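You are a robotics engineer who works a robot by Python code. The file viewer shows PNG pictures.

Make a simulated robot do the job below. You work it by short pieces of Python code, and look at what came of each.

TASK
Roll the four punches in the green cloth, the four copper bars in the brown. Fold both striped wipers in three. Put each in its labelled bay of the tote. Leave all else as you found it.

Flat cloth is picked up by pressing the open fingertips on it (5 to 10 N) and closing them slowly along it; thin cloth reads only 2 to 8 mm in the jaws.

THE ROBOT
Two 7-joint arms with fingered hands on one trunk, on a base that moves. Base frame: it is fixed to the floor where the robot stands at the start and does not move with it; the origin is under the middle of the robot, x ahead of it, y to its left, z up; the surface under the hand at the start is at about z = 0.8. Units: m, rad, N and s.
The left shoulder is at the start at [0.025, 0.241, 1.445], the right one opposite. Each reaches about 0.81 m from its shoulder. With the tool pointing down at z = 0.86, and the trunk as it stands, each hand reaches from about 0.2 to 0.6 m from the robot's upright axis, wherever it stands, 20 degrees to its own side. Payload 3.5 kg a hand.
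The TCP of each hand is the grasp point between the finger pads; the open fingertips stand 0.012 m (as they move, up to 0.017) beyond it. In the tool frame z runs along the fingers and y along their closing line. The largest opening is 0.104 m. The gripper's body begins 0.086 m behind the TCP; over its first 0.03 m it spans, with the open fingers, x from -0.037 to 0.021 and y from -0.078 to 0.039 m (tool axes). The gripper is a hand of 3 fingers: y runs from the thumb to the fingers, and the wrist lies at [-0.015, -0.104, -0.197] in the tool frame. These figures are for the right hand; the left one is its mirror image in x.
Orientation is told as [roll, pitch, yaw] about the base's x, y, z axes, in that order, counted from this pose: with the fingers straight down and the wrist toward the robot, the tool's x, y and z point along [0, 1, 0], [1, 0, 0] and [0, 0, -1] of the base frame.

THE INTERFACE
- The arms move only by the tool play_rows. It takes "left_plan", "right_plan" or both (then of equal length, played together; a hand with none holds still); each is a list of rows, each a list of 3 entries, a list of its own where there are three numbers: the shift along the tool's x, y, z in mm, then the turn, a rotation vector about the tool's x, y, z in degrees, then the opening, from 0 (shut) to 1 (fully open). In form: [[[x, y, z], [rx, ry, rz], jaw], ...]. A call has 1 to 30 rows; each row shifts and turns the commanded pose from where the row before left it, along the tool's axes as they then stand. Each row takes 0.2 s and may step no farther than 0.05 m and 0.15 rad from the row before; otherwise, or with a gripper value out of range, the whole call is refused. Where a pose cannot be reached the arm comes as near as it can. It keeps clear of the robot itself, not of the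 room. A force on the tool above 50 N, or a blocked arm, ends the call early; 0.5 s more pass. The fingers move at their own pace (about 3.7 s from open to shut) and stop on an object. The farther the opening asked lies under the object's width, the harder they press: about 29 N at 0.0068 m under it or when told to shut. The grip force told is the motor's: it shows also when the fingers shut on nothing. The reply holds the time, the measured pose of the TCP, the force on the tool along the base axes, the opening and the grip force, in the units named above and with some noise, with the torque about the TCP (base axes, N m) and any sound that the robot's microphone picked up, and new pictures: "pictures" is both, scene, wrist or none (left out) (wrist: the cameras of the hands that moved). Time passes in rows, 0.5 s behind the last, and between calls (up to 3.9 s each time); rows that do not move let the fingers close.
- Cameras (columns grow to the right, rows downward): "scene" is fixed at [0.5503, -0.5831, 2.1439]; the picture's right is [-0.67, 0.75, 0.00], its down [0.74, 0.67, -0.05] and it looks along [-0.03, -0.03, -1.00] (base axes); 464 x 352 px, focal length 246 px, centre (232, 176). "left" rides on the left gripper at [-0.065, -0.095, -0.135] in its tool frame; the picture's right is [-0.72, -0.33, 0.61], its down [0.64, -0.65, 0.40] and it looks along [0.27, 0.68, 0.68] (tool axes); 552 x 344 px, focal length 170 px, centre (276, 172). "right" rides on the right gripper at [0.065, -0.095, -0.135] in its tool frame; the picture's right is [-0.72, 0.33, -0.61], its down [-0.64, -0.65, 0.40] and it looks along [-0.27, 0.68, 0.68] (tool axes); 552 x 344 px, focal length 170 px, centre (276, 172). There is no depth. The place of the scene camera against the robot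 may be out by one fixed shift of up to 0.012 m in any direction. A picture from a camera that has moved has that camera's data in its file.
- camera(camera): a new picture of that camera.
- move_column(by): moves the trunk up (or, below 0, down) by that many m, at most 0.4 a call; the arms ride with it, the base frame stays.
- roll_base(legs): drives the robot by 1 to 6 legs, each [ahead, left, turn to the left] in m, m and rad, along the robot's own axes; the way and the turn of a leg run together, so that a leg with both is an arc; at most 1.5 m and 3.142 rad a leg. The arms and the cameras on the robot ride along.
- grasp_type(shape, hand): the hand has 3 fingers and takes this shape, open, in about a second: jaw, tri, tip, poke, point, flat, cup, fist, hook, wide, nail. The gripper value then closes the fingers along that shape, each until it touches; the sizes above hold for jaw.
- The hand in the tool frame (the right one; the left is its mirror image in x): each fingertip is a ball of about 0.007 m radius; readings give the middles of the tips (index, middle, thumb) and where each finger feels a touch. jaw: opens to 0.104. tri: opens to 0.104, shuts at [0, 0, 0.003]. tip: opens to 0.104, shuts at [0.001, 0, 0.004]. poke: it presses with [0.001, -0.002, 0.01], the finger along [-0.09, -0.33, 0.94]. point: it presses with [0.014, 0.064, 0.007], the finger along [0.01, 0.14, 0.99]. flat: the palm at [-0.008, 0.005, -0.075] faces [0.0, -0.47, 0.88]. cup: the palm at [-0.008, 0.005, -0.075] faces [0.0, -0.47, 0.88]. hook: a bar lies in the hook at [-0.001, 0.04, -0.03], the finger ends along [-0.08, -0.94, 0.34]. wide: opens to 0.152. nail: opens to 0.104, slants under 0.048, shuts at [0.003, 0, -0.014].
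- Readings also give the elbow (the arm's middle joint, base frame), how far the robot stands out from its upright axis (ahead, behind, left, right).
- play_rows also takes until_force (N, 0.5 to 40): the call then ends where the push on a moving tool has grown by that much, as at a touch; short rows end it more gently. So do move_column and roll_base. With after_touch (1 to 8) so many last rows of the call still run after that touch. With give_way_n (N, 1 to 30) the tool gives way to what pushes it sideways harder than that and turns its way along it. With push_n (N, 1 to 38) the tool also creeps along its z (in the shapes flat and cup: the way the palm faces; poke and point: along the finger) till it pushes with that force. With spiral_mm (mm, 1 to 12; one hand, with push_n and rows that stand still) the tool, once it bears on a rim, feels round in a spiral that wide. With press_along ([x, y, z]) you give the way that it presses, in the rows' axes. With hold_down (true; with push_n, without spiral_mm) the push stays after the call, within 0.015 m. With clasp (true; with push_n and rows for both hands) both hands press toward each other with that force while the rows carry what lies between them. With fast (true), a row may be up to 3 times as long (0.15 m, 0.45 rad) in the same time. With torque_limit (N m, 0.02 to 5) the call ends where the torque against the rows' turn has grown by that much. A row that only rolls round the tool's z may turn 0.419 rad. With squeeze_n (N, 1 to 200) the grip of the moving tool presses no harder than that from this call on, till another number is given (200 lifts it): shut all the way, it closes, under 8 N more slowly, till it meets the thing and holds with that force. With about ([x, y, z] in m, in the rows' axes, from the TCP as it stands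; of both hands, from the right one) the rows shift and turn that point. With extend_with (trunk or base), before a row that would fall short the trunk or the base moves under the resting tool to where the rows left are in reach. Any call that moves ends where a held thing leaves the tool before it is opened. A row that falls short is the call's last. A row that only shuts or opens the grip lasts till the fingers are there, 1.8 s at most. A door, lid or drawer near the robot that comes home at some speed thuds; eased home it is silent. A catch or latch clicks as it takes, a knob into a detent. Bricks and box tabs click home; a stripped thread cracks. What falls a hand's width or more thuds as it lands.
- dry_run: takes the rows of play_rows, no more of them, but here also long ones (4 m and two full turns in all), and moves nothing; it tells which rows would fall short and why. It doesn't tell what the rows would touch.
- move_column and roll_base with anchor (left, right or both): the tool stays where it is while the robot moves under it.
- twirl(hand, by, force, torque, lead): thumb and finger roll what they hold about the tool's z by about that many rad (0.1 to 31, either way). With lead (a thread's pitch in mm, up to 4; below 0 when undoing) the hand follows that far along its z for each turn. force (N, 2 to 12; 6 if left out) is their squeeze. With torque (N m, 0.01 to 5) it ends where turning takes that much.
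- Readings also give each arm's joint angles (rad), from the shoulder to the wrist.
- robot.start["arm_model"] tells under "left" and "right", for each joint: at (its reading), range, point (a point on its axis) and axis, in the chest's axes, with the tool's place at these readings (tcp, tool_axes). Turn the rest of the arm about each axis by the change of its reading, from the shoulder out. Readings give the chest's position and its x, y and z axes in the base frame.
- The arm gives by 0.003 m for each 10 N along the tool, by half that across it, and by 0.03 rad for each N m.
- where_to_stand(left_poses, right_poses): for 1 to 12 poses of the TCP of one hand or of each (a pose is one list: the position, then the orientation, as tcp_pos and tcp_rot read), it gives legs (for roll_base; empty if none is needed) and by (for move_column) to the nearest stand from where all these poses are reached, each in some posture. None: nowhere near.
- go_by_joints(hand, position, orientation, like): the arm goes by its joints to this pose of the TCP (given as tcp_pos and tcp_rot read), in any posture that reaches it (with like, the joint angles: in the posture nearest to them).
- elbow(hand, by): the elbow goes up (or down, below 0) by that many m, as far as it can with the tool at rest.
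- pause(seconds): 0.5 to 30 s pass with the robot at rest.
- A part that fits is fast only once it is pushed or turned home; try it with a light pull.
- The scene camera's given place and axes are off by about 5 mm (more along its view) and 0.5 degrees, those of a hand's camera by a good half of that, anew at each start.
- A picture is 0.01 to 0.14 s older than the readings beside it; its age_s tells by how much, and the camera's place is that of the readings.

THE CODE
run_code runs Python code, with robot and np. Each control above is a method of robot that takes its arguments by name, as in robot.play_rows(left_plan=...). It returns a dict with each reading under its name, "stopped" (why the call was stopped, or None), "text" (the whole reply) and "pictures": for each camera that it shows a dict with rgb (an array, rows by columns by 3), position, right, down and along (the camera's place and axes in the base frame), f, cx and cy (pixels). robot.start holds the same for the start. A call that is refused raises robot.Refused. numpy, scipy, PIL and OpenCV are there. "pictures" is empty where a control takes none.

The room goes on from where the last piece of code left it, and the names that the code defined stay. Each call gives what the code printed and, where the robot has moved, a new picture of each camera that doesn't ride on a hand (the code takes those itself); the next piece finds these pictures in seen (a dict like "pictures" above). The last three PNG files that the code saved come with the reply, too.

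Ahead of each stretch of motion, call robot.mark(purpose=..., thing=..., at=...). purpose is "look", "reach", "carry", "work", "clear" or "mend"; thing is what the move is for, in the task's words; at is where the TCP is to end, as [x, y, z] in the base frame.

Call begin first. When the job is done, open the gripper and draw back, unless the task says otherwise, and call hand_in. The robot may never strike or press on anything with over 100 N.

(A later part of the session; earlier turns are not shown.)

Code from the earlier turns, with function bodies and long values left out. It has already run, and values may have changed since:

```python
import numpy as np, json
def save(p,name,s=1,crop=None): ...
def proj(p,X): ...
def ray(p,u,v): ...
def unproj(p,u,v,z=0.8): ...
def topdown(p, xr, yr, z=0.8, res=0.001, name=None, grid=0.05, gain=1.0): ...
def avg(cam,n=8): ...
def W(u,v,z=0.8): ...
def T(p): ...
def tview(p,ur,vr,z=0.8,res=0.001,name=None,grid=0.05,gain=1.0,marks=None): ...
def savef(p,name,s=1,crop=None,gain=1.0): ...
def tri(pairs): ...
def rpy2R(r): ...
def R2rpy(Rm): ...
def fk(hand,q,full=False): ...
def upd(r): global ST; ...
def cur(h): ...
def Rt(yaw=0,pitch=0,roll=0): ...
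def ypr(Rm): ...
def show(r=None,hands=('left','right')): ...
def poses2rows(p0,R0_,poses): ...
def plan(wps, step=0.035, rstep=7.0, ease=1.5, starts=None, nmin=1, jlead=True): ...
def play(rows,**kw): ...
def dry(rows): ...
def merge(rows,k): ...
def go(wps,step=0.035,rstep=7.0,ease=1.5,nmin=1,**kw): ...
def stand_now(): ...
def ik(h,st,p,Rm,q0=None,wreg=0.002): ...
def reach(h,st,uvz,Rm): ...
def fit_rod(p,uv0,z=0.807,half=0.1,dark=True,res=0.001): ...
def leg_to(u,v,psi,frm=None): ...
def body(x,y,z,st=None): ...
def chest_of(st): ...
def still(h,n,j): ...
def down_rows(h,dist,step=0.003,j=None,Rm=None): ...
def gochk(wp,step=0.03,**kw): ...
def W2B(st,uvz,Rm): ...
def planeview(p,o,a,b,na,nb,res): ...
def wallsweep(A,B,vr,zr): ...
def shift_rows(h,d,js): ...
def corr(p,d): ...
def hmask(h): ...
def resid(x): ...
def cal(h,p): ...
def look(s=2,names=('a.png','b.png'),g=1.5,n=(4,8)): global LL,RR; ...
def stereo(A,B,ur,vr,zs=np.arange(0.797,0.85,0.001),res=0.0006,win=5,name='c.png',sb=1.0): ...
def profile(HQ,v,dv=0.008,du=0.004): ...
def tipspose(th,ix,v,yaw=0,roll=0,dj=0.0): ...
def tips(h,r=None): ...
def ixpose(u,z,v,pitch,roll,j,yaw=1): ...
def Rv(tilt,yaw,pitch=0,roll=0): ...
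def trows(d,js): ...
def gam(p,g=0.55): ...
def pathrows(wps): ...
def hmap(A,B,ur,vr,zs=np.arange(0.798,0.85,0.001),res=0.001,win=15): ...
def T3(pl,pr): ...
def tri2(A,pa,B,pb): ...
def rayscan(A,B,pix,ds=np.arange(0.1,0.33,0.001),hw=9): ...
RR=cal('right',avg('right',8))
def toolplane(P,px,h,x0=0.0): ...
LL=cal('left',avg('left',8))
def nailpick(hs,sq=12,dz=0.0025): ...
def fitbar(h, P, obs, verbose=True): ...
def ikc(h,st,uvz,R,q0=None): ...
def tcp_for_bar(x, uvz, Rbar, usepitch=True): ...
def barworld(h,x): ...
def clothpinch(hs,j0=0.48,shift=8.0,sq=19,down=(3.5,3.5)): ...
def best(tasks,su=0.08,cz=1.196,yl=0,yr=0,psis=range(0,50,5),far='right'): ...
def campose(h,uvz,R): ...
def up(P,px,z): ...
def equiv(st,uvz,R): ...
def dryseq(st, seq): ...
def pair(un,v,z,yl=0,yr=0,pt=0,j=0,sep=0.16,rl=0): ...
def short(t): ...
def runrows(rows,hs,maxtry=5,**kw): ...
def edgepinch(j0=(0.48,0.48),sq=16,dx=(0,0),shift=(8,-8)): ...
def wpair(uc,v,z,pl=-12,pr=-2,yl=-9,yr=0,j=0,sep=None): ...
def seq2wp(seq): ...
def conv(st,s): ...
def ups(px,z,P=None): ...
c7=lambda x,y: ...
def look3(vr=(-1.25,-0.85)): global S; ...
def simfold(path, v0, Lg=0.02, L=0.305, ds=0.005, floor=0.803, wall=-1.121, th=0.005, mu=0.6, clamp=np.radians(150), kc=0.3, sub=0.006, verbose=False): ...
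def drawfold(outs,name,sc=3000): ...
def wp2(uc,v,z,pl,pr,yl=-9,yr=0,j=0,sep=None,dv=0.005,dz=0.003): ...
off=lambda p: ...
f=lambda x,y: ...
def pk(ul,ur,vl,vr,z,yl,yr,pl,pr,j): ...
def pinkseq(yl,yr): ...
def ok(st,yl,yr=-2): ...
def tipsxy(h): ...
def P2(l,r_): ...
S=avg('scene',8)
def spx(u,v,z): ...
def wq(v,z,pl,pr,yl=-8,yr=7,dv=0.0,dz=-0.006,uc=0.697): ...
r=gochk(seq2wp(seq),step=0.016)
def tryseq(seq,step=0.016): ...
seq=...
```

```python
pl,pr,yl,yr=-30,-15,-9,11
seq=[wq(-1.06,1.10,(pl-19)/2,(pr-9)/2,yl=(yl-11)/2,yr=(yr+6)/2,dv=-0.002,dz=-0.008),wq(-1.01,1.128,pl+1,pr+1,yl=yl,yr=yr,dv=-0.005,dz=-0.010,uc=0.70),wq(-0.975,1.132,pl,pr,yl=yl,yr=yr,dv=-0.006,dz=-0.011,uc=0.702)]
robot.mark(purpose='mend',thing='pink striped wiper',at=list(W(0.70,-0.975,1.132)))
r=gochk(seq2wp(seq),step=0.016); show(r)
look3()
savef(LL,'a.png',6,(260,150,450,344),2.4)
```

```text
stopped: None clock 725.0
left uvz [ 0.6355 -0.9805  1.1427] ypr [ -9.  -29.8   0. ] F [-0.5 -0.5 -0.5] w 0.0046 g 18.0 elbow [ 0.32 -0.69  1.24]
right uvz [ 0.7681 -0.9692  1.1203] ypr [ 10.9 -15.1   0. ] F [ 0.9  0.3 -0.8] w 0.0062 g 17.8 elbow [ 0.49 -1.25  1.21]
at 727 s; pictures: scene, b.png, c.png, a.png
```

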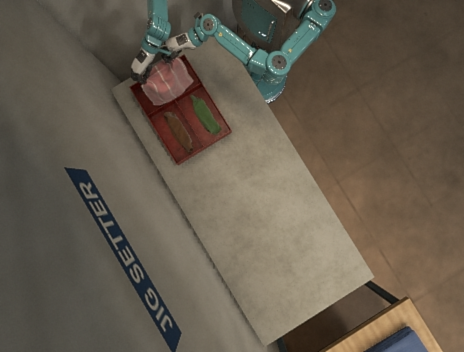

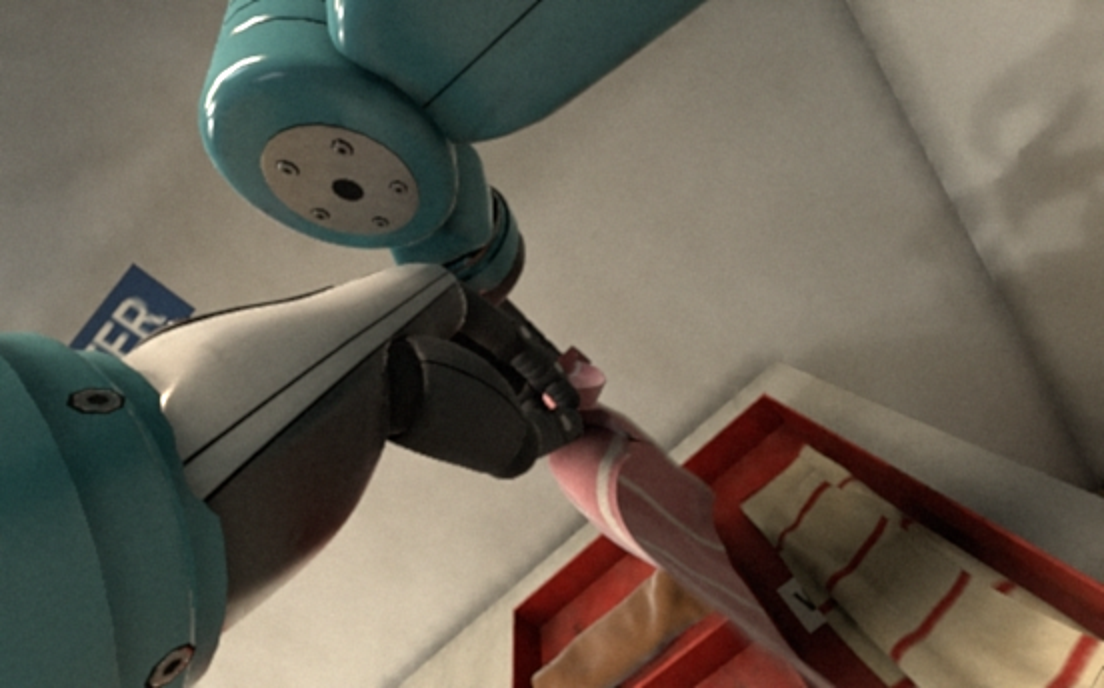

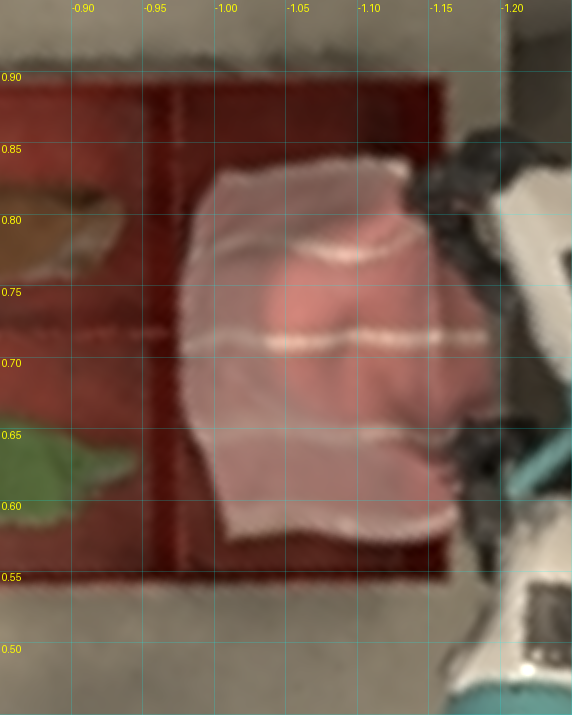

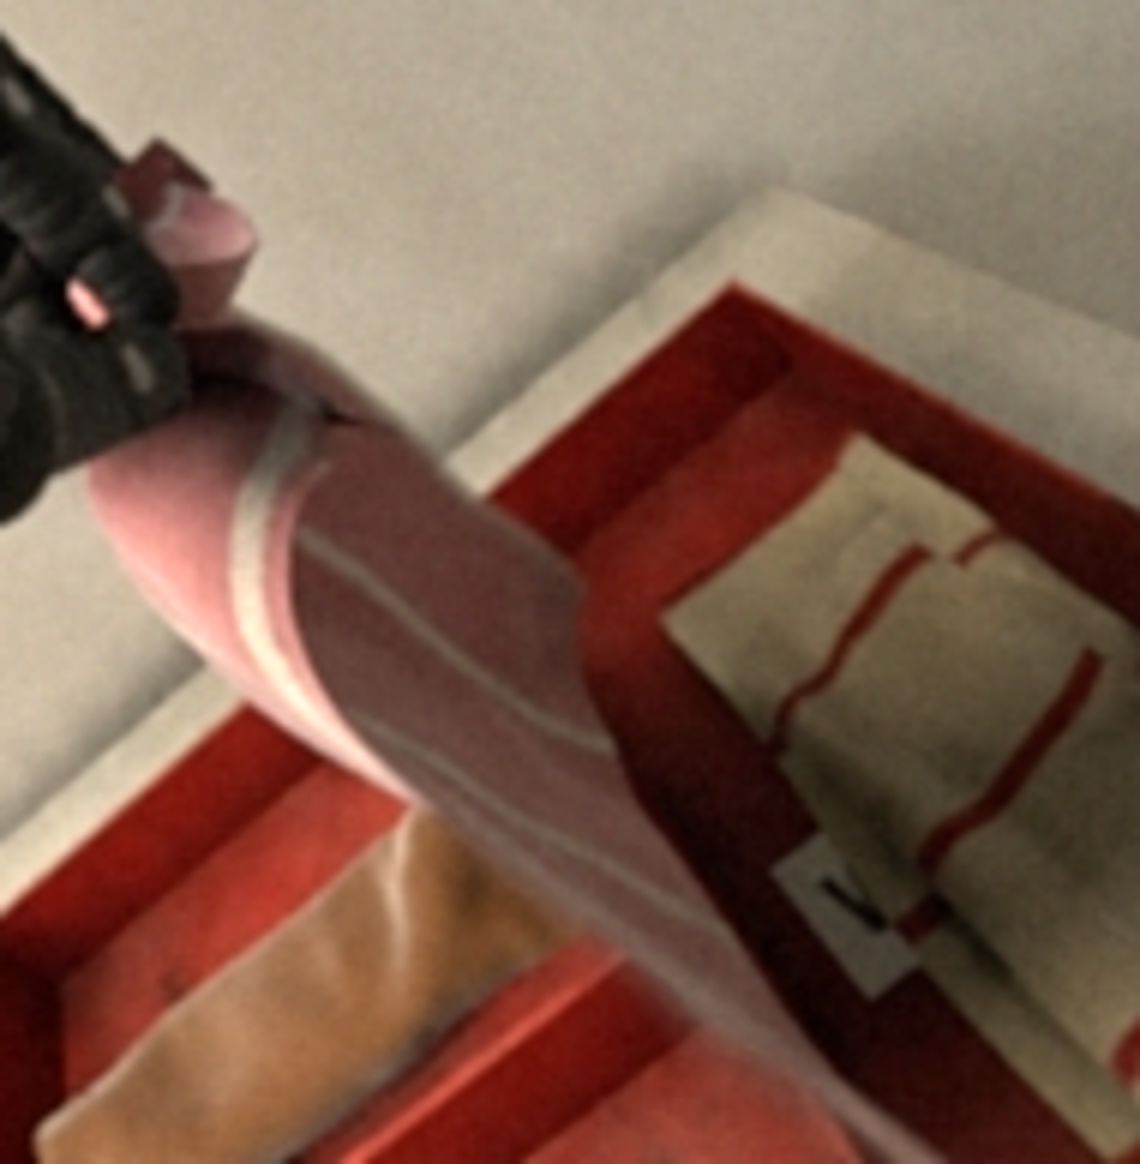

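```python
K=dict(dv=-0.006,dz=-0.011,uc=0.702,yr=11)
seq=[wq(-0.981,1.113,-29,-14,yl=-9,**K),wq(-0.998,1.096,-28,-14,yl=-9,**K),wq(-1.03,1.079,-27,-13,yl=-9,**K),wq(-1.065,1.062,-26,-12,yl=-10,**K)]
robot.mark(purpose='work',thing='pink striped wiper',at=list(W(0.70,-1.065,1.062)))
r=gochk(seq2wp(seq),step=0.013); show(r)
look3()
```

```text
stopped: None clock 729.6
left uvz [ 0.6359 -1.0711  1.0737] ypr [ -9.9 -26.5   0. ] F [-0.1  0.2 -0.6] w 0.0046 g 18.0 elbow [ 0.34 -0.77  1.2 ]
right uvz [ 0.7692 -1.0595  1.0513] ypr [ 11.2 -12.   -0.3] F [-0.1  0.8 -0.2] w 0.0062 g 18.3 elbow [ 0.48 -1.33  1.18]
at 730 s; pictures: scene, a.png, b.png, c.png
```

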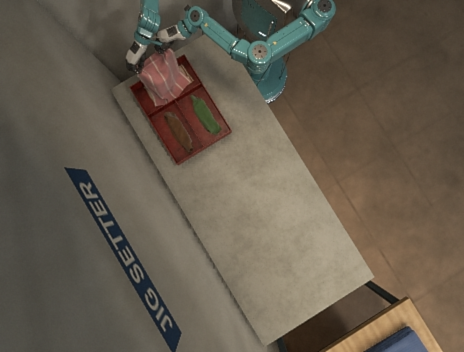

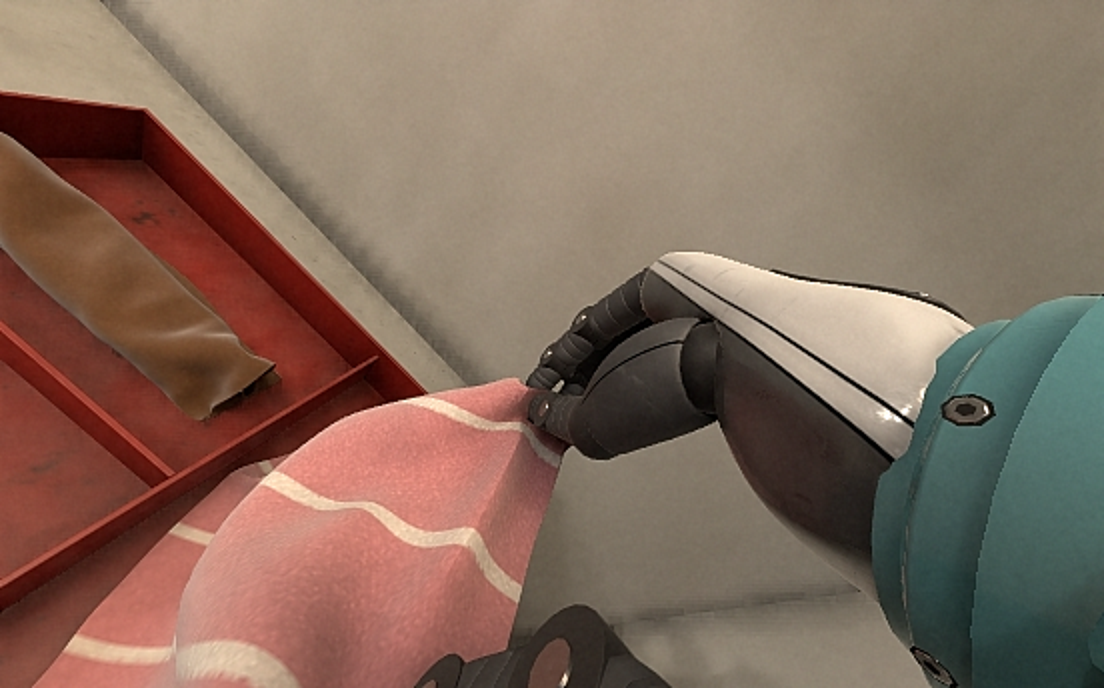

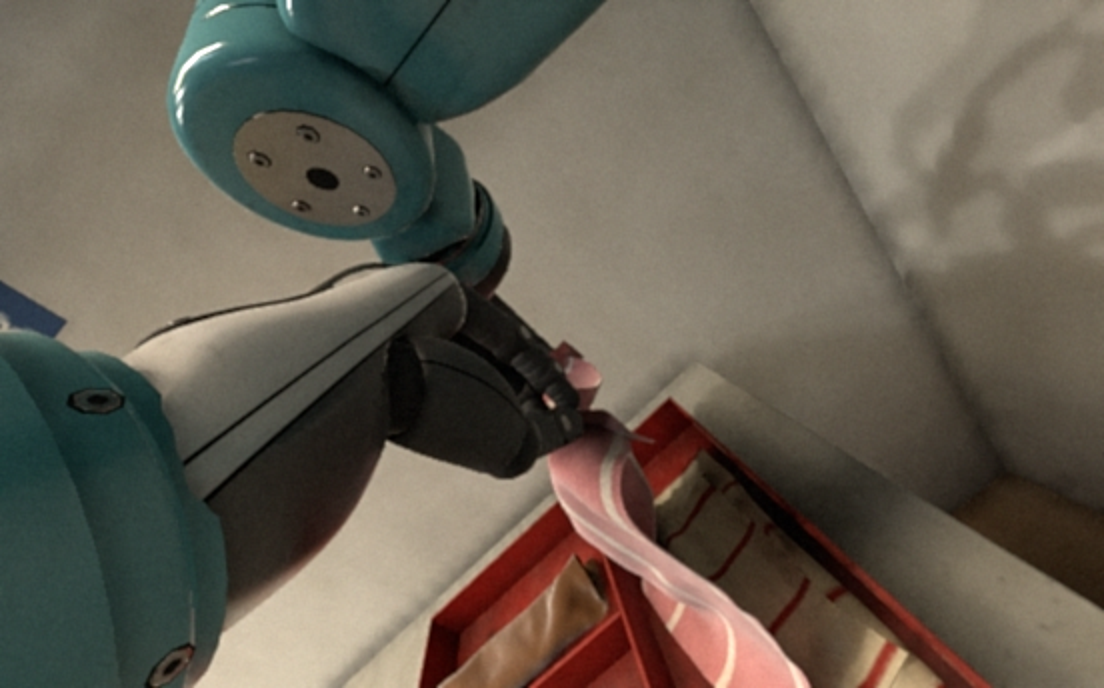

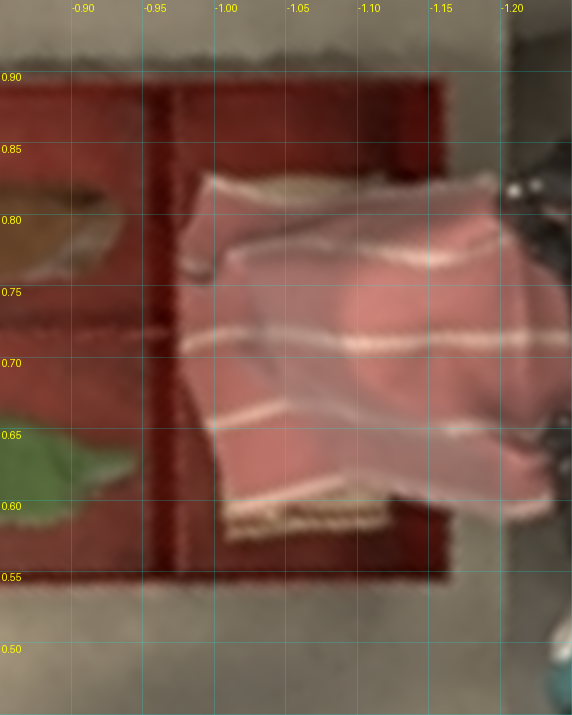

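```python
SEP=0.134
seq=[wq(-1.09,1.059,-24,-11,yl=-11,yr=10,dv=-0.004,dz=-0.009,uc=0.703),wq(-1.116,1.055,-23,-10,yl=-12,yr=9,dv=-0.002,dz=-0.006,uc=0.704)]
robot.mark(purpose='work',thing='pink striped wiper',at=list(W(0.704,-1.116,1.055)))
r=gochk(seq2wp(seq),step=0.012); show(r)
look3()
```

```text
stopped: None clock 731.8
left uvz [ 0.6372 -1.1177  1.0607] ypr [-12.  -22.9  -0.3] F [ 0.   0.2 -0.4] w 0.0046 g 18.8 elbow [ 0.34 -0.82  1.2 ]
right uvz [ 0.7712 -1.1138  1.049 ] ypr [  8.9 -10.1  -0.1] F [0.2 0.6 0.4] w 0.0062 g 18.2 elbow [ 0.47 -1.37  1.18]
at 732 s; pictures: scene, a.png, b.png, c.png
```

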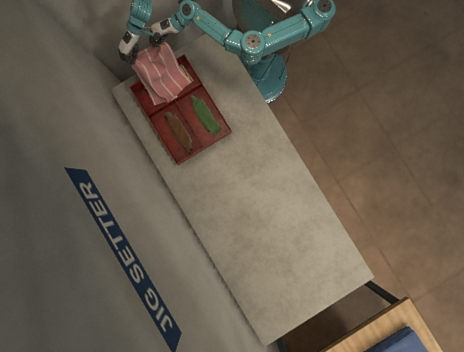

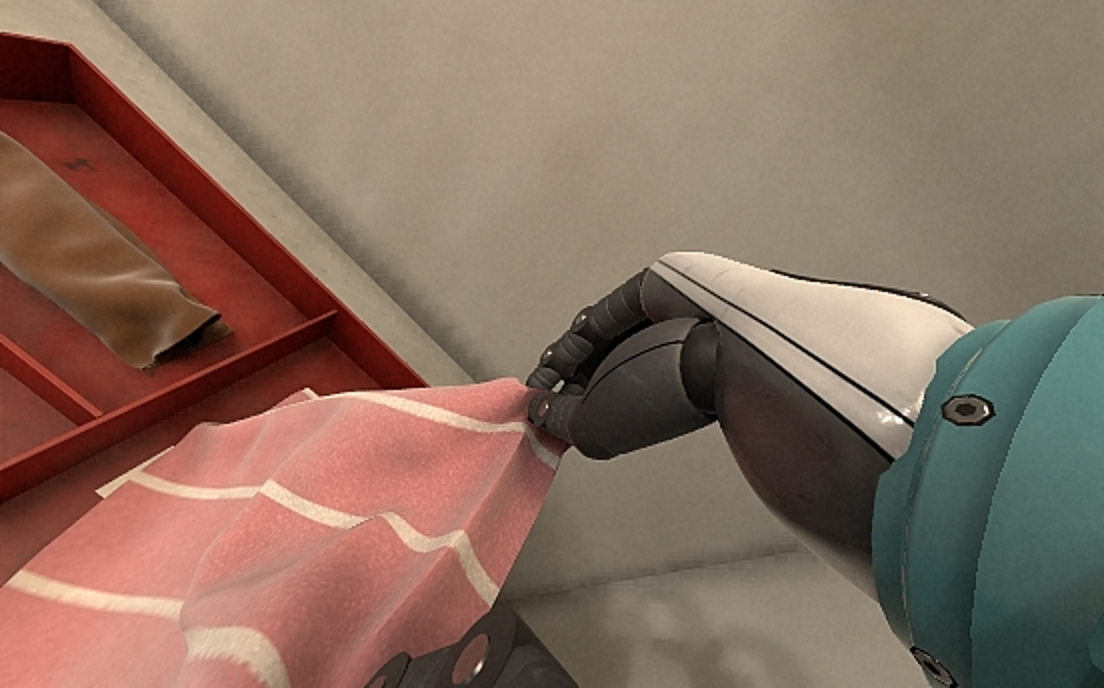

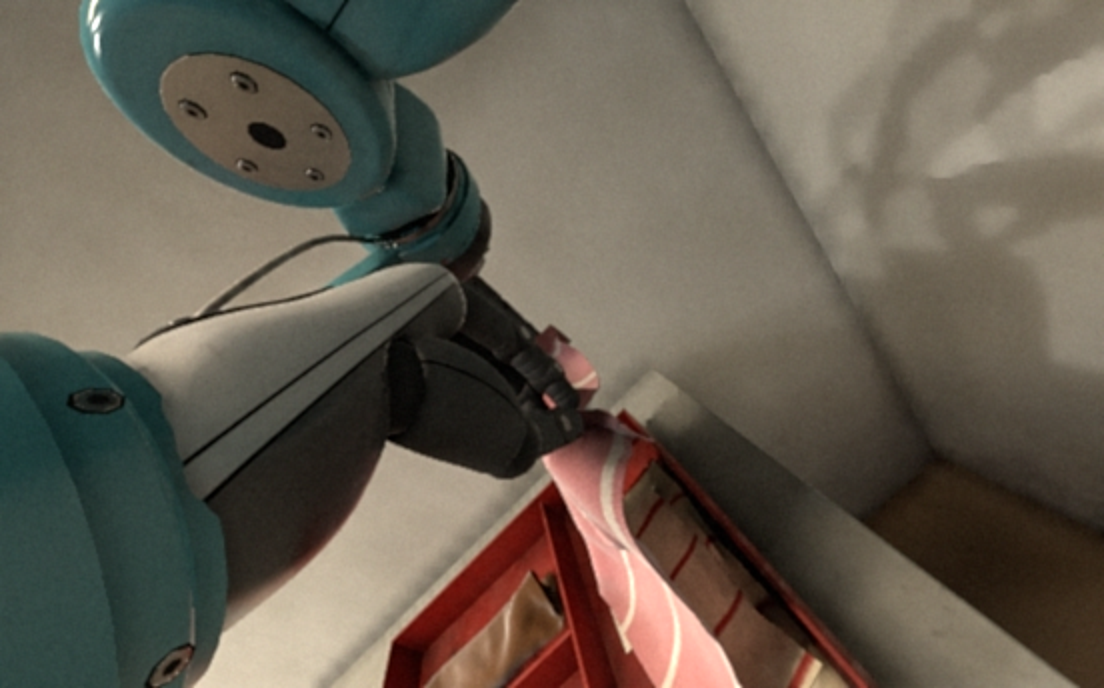

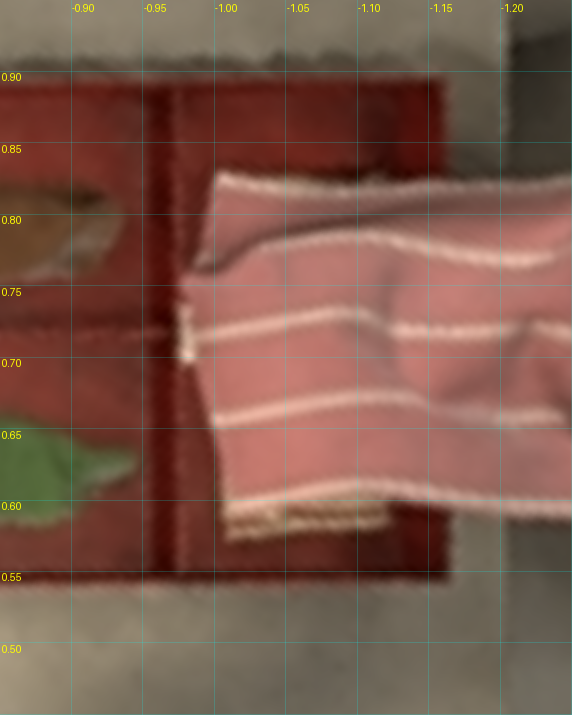

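```python
SEP=0.135
seq=[wq(-1.124,1.054,-22,-11,yl=-12,yr=4,dv=0.001,dz=-0.001,uc=0.690)]
robot.mark(purpose='work',thing='pink striped wiper',at=list(W(0.69,-1.124,1.054)))
r=gochk(seq2wp(seq),step=0.006,rstep=2,nmin=5); show(r)
look3()
```

```text
stopped: None clock 733.3
left uvz [ 0.6225 -1.1237  1.0553] ypr [-12.2 -22.1   0. ] F [ 0.  -0.8 -0.8] w 0.0046 g 18.2 elbow [ 0.34 -0.82  1.2 ]
right uvz [ 0.7569 -1.1253  1.0527] ypr [  4.  -10.7   0.1] F [ 0.4  0.3 -0.4] w 0.0062 g 17.7 elbow [ 0.46 -1.38  1.18]
at 734 s; pictures: scene, a.png, b.png, c.png
```

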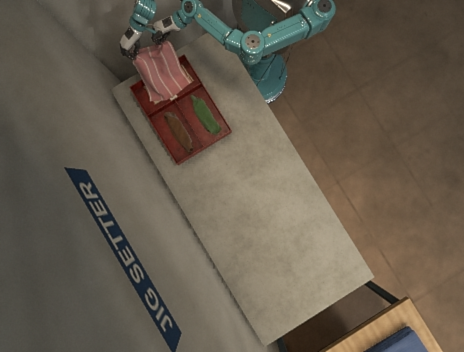

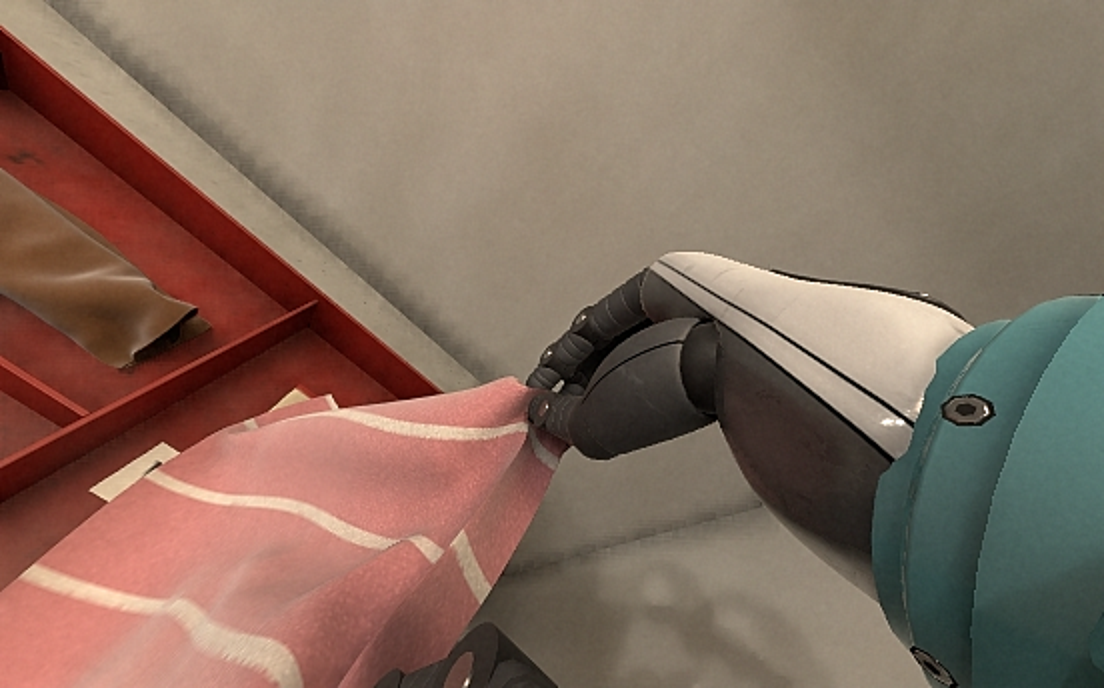

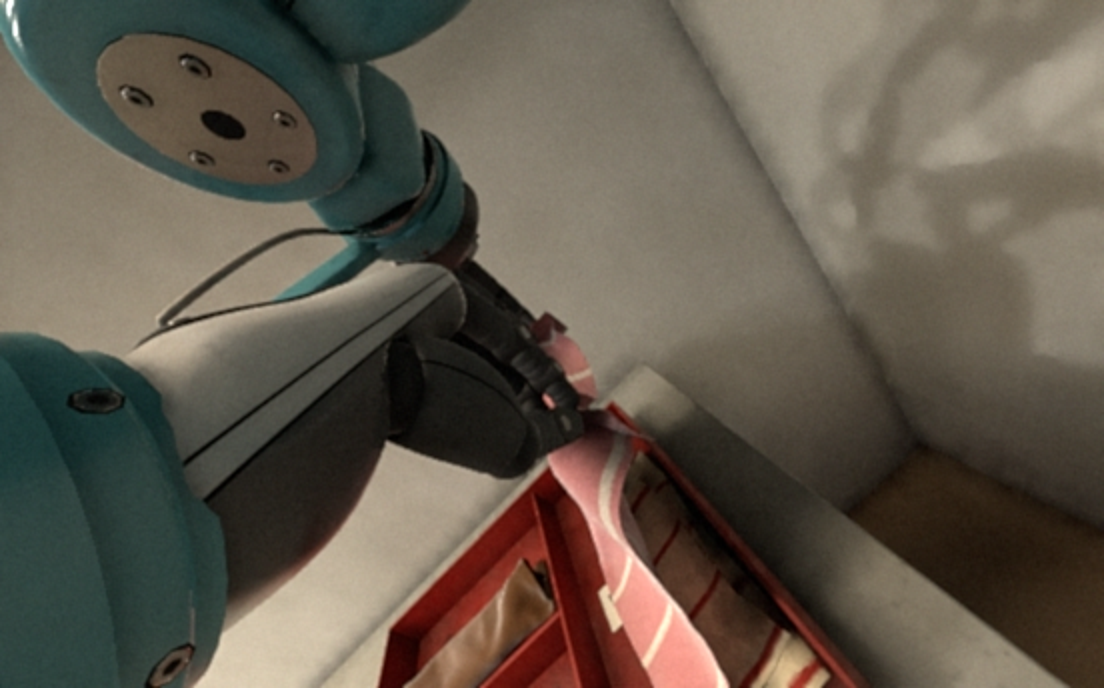

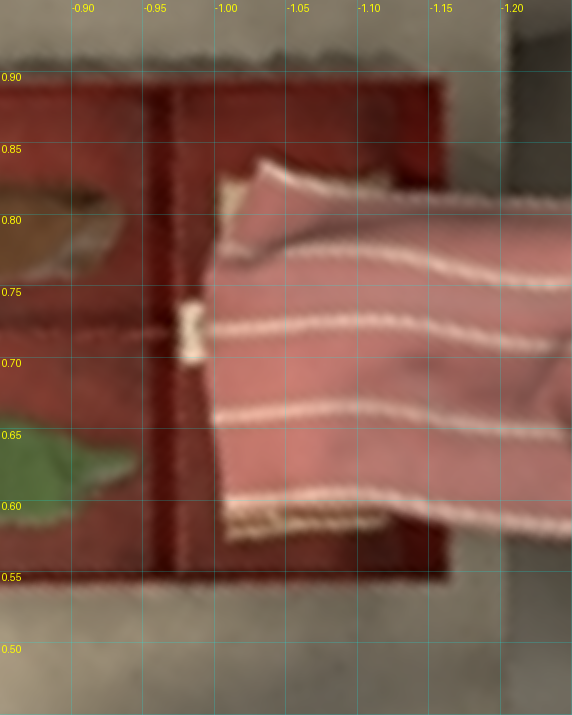

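```python
savef(RR,'a.png',8,(60,170,220,270),1.5)
tview(S,(0.70,0.88),(-1.2,-0.96),z=0.81,res=0.0003,name='b.png',gain=1.5,grid=0.02)
for nm,pr_,sv in [('far corner',(332,396),(0.838,-1.031)),('stripe4 end',(247,422),(0.777,-1.003)),('stripe3 end',(150,475),(0.719,-0.996))]:
    print(nm,tri2(RR,np.array(pr_)/2,S,spx(sv[0],sv[1],0.81)),[np.round(up(RR,pr_,z),3) for z in (0.81,0.82,0.83)])
```

```text
far corner (array([ 0.8329, -1.0262,  0.8109]), 0.0124) [array([ 0.828, -1.023,  0.81 ]), array([ 0.822, -1.024,  0.82 ]), array([ 0.817, -1.026,  0.83 ])]
stripe4 end (array([ 0.7715, -0.9985,  0.813 ]), 0.0118) [array([ 0.767, -0.996,  0.81 ]), array([ 0.763, -0.998,  0.82 ]), array([ 0.759, -1.   ,  0.83 ])]
stripe3 end (array([ 0.7127, -0.9903,  0.8179]), 0.0129) [array([ 0.708, -0.987,  0.81 ]), array([ 0.706, -0.989,  0.82 ]), array([ 0.704, -0.992,  0.83 ])]
at 734 s; pictures: a.png, b.png
```

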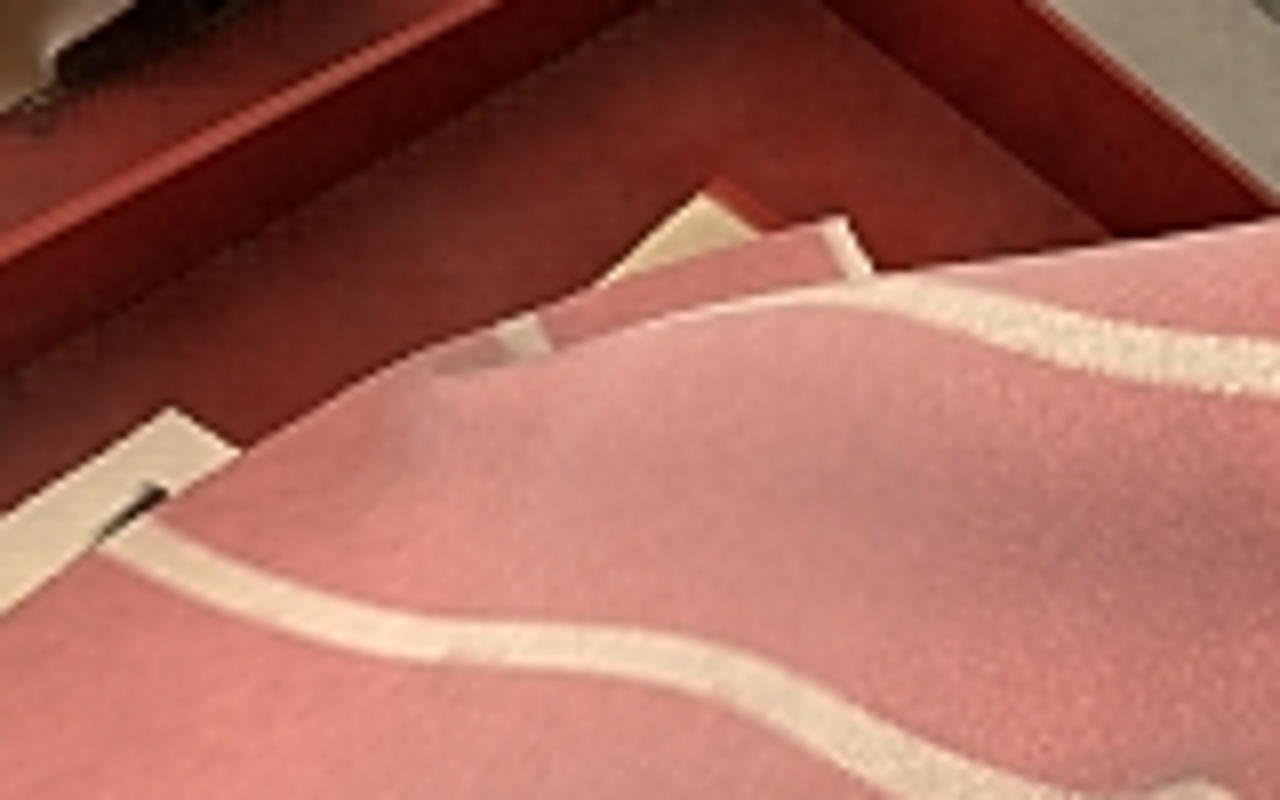

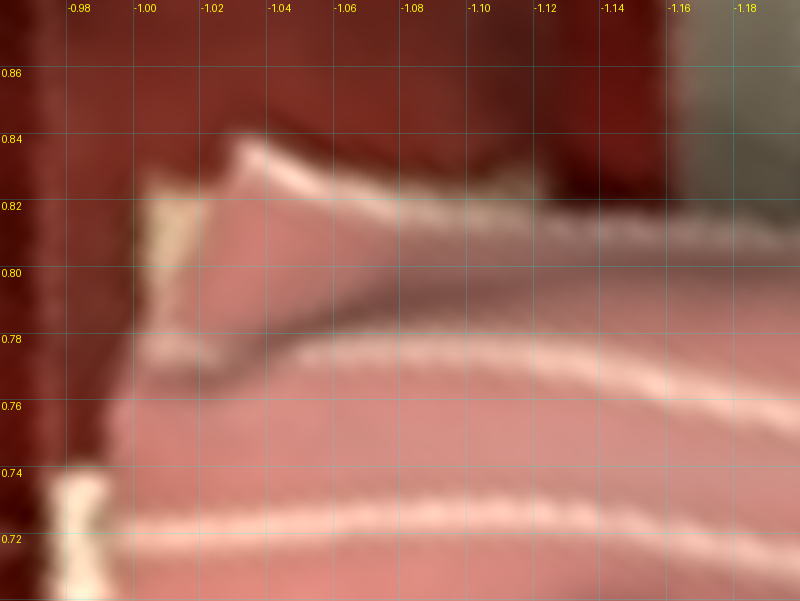

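```python
seq=[wq(-1.145,1.022,-21,-10,yl=-14,yr=5,dv=0.0,dz=-0.003,uc=0.690),wq(-1.134,0.998,-20,-9,yl=-13,yr=5,dv=0.0,dz=-0.003,uc=0.691)]
robot.mark(purpose='work',thing='pink striped wiper',at=list(W(0.69,-1.134,0.998)))
r=gochk(seq2wp(seq),step=0.012); show(r)
look3()
```

```text
stopped: None clock 735.6
left uvz [ 0.6225 -1.1331  1.0007] ypr [-13.  -19.8   0.3] F [-0.4  0.1 -1.1] w 0.0046 g 18.1 elbow [ 0.34 -0.83  1.16]
right uvz [ 0.7585 -1.1343  0.9953] ypr [ 5.  -9.3 -0.1] F [ 0.7  1.6 -0.6] w 0.0062 g 17.8 elbow [ 0.46 -1.38  1.16]
at 736 s; pictures: scene, a.png, b.png, c.png
```

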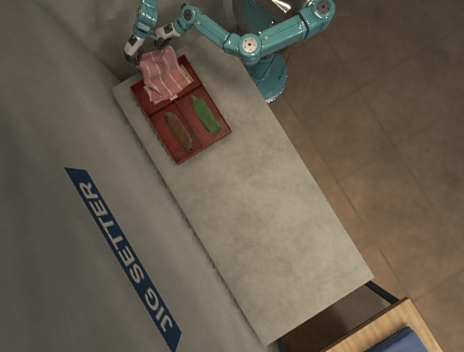

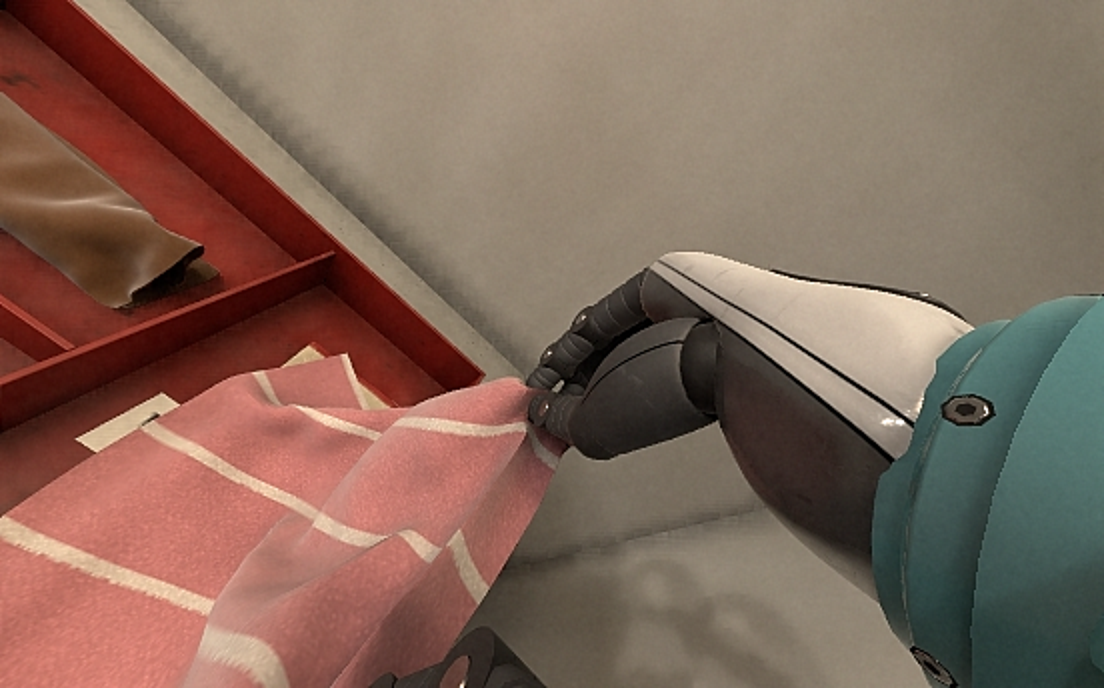

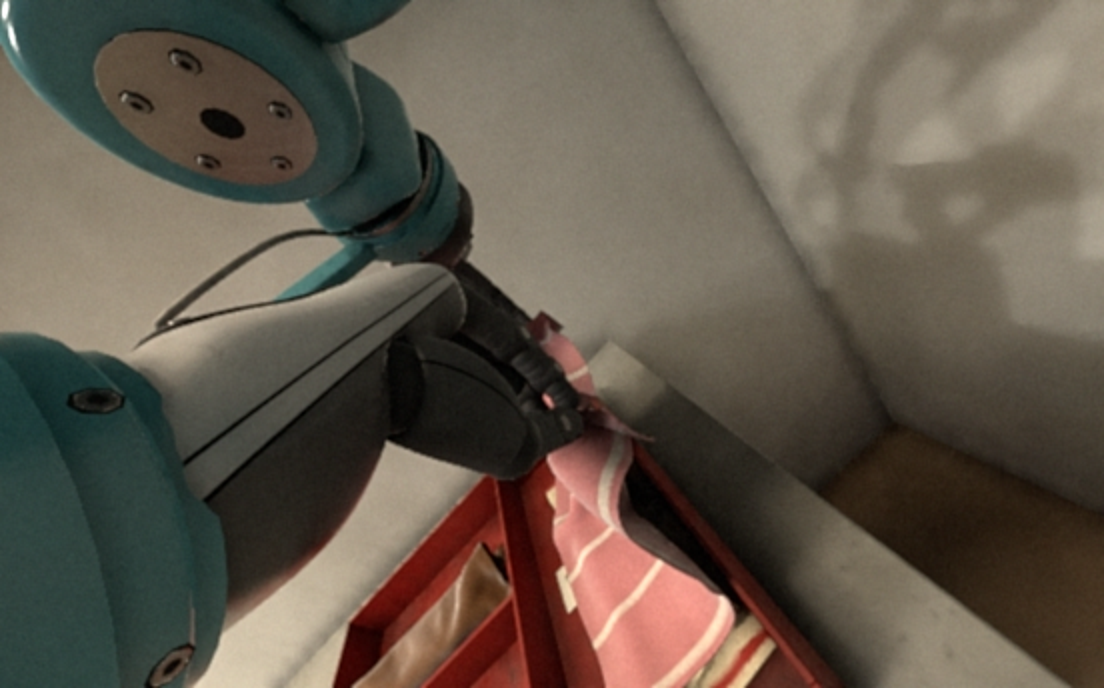

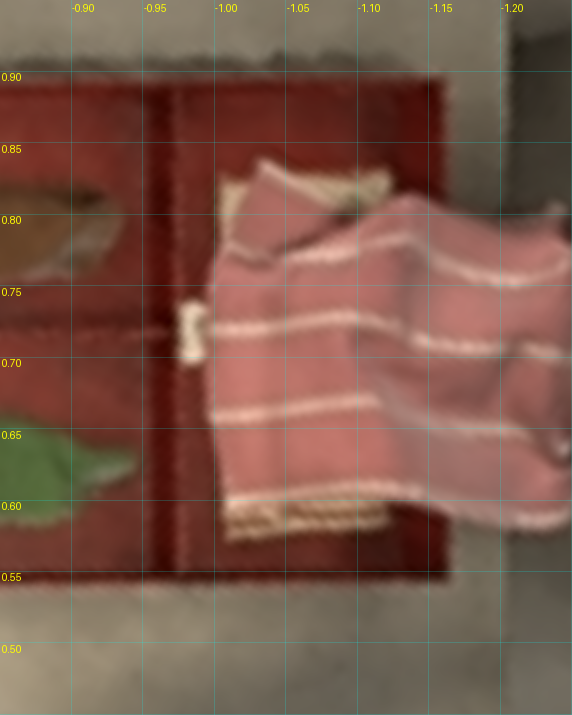

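```python
SEP=0.133
pl,pr,yl,yr=-30,-15,-9,11
seq=[wq(-1.10,1.07,-23,-11,yl=-12,yr=7,dv=-0.001,dz=-0.006,uc=0.695),wq(-1.04,1.124,-28,-14,yl=-10,yr=10,dv=-0.004,dz=-0.010,uc=0.70),wq(-0.985,1.132,pl,pr,yl=yl,yr=yr,dv=-0.005,dz=-0.011,uc=0.703),wq(-0.952,1.118,pl,pr+1,yl=yl,yr=yr,dv=-0.005,dz=-0.011,uc=0.704)]
print(tryseq(seq))
robot.mark(purpose='mend',thing='pink striped wiper',at=list(W(0.704,-0.952,1.118)))
r=gochk(seq2wp(seq),step=0.018); show(r)
look3()
savef(LL,'a.png',6,(260,150,450,344),2.4)
```

```text
ok
stopped: None clock 739.4
left uvz [ 0.6378 -0.9567  1.129 ] ypr [ -9.1 -29.7   0.2] F [ 0.7 -0.7 -1.1] w 0.0046 g 18.0 elbow [ 0.32 -0.67  1.22]
right uvz [ 0.7713 -0.9469  1.1076] ypr [ 10.7 -13.9   0.3] F [1.4 0.4 0.6] w 0.0062 g 18.2 elbow [ 0.48 -1.22  1.21]
at 741 s; pictures: scene, b.png, c.png, a.png
```

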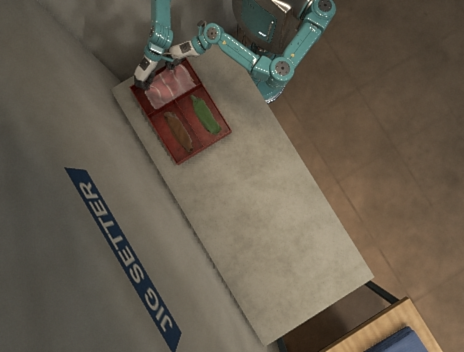

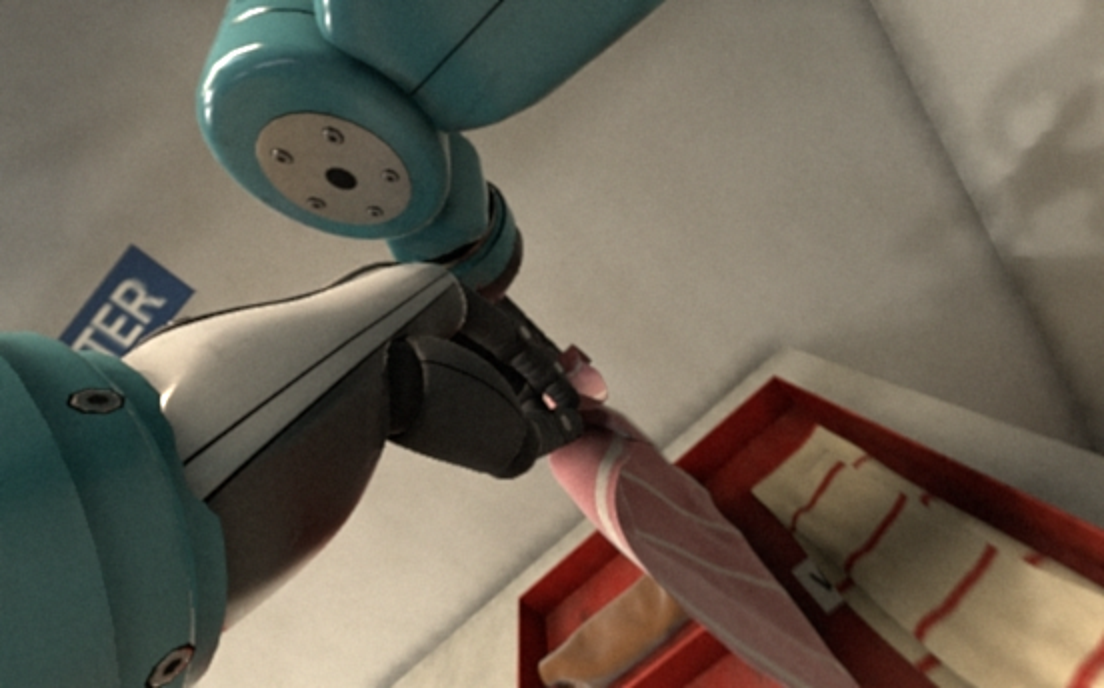

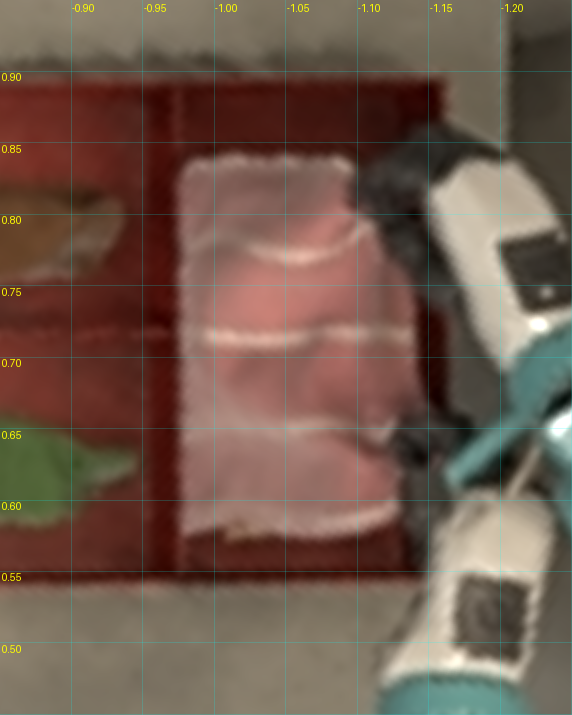

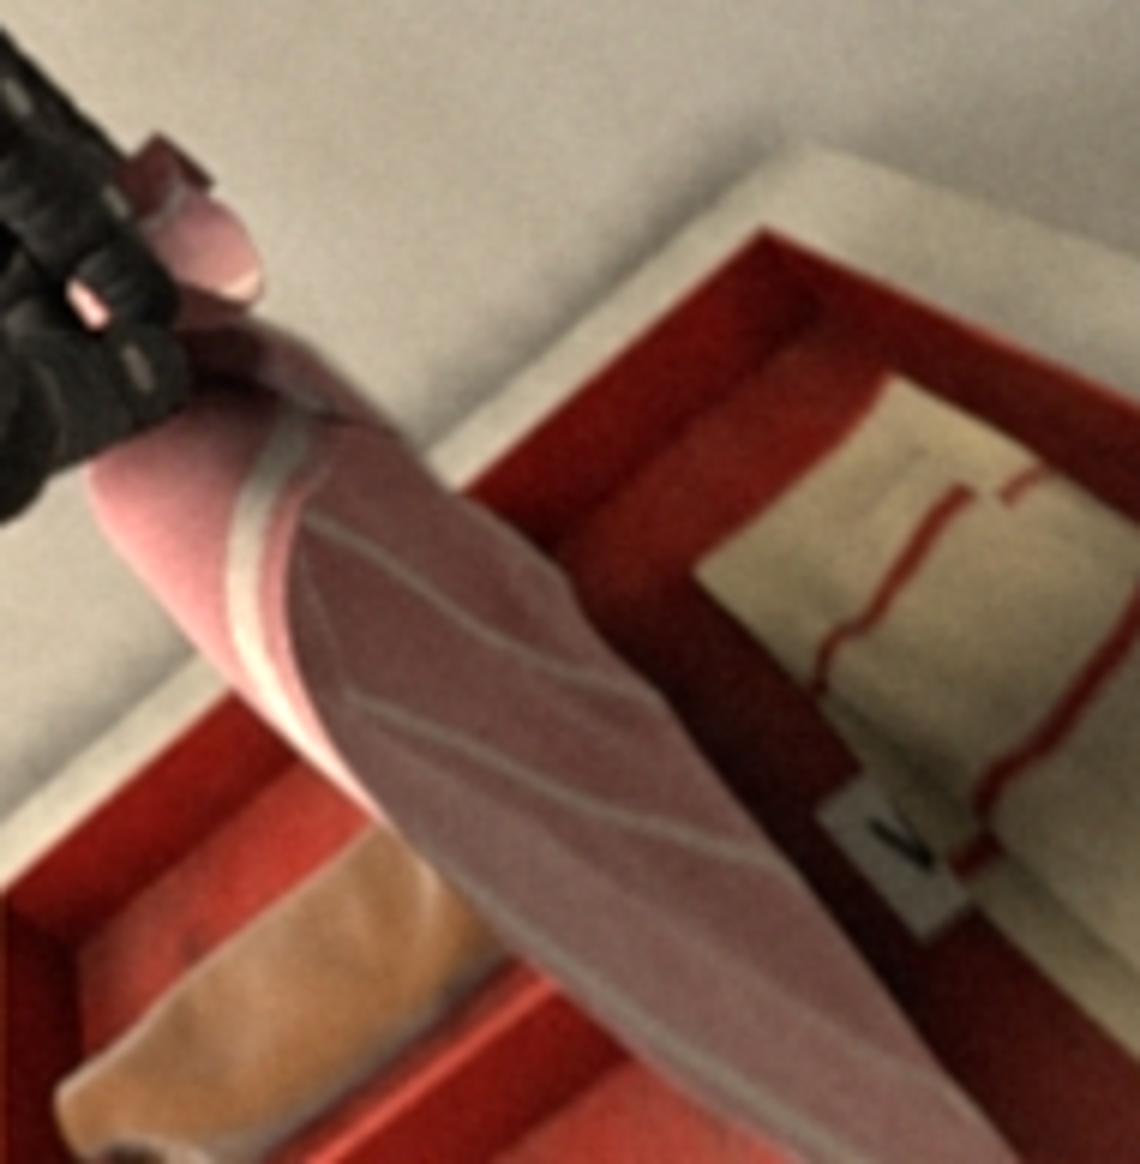

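```python
for px,u_ in [((709,492),0.832),((738,532),0.772),((783,589),0.708),((835,658),0.645)]:
    print(u_,[np.round(up(LL,px,z),3).tolist() for z in (0.805,0.82,0.835,0.85)])
```

```text
0.832 [[0.857, -0.956, 0.805], [0.843, -0.958, 0.82], [0.829, -0.959, 0.835], [0.814, -0.961, 0.85]]
0.772 [[0.791, -0.954, 0.805], [0.779, -0.956, 0.82], [0.767, -0.957, 0.835], [0.755, -0.959, 0.85]]
0.708 [[0.72, -0.955, 0.805], [0.711, -0.956, 0.82], [0.702, -0.958, 0.835], [0.693, -0.96, 0.85]]
0.645 [[0.663, -0.954, 0.805], [0.656, -0.955, 0.82], [0.649, -0.957, 0.835], [0.642, -0.959, 0.85]]
at 741 s; pictures: none, as the robot has not moved
```

```python
K=dict(dv=-0.005,dz=-0.011,uc=0.704,yr=11)
seq=[wq(-0.955,1.099,-29,-13.5,yl=-9,**K),wq(-0.97,1.085,-29,-13,yl=-9,**K),wq(-1.002,1.067,-28,-13,yl=-9,**K),wq(-1.045,1.042,-27,-12,yl=-10,**K)]
print(tryseq(seq,0.013))
robot.mark(purpose='work',thing='pink striped wiper',at=list(W(0.704,-1.045,1.042)))
r=gochk(seq2wp(seq),step=0.013); show(r)
look3()
```

```text
ok
stopped: None clock 743.6
left uvz [ 0.6379 -1.0503  1.0529] ypr [ -9.6 -27.6  -0.2] F [ 0.4  0.2 -1.4] w 0.0046 g 17.8 elbow [ 0.34 -0.75  1.18]
right uvz [ 0.7705 -1.0404  1.0318] ypr [ 11.3 -12.2  -0.1] F [ 0.3  1.2 -0.1] w 0.0062 g 17.9 elbow [ 0.48 -1.31  1.17]
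at 745 s; pictures: scene, a.png, b.png, c.png
```

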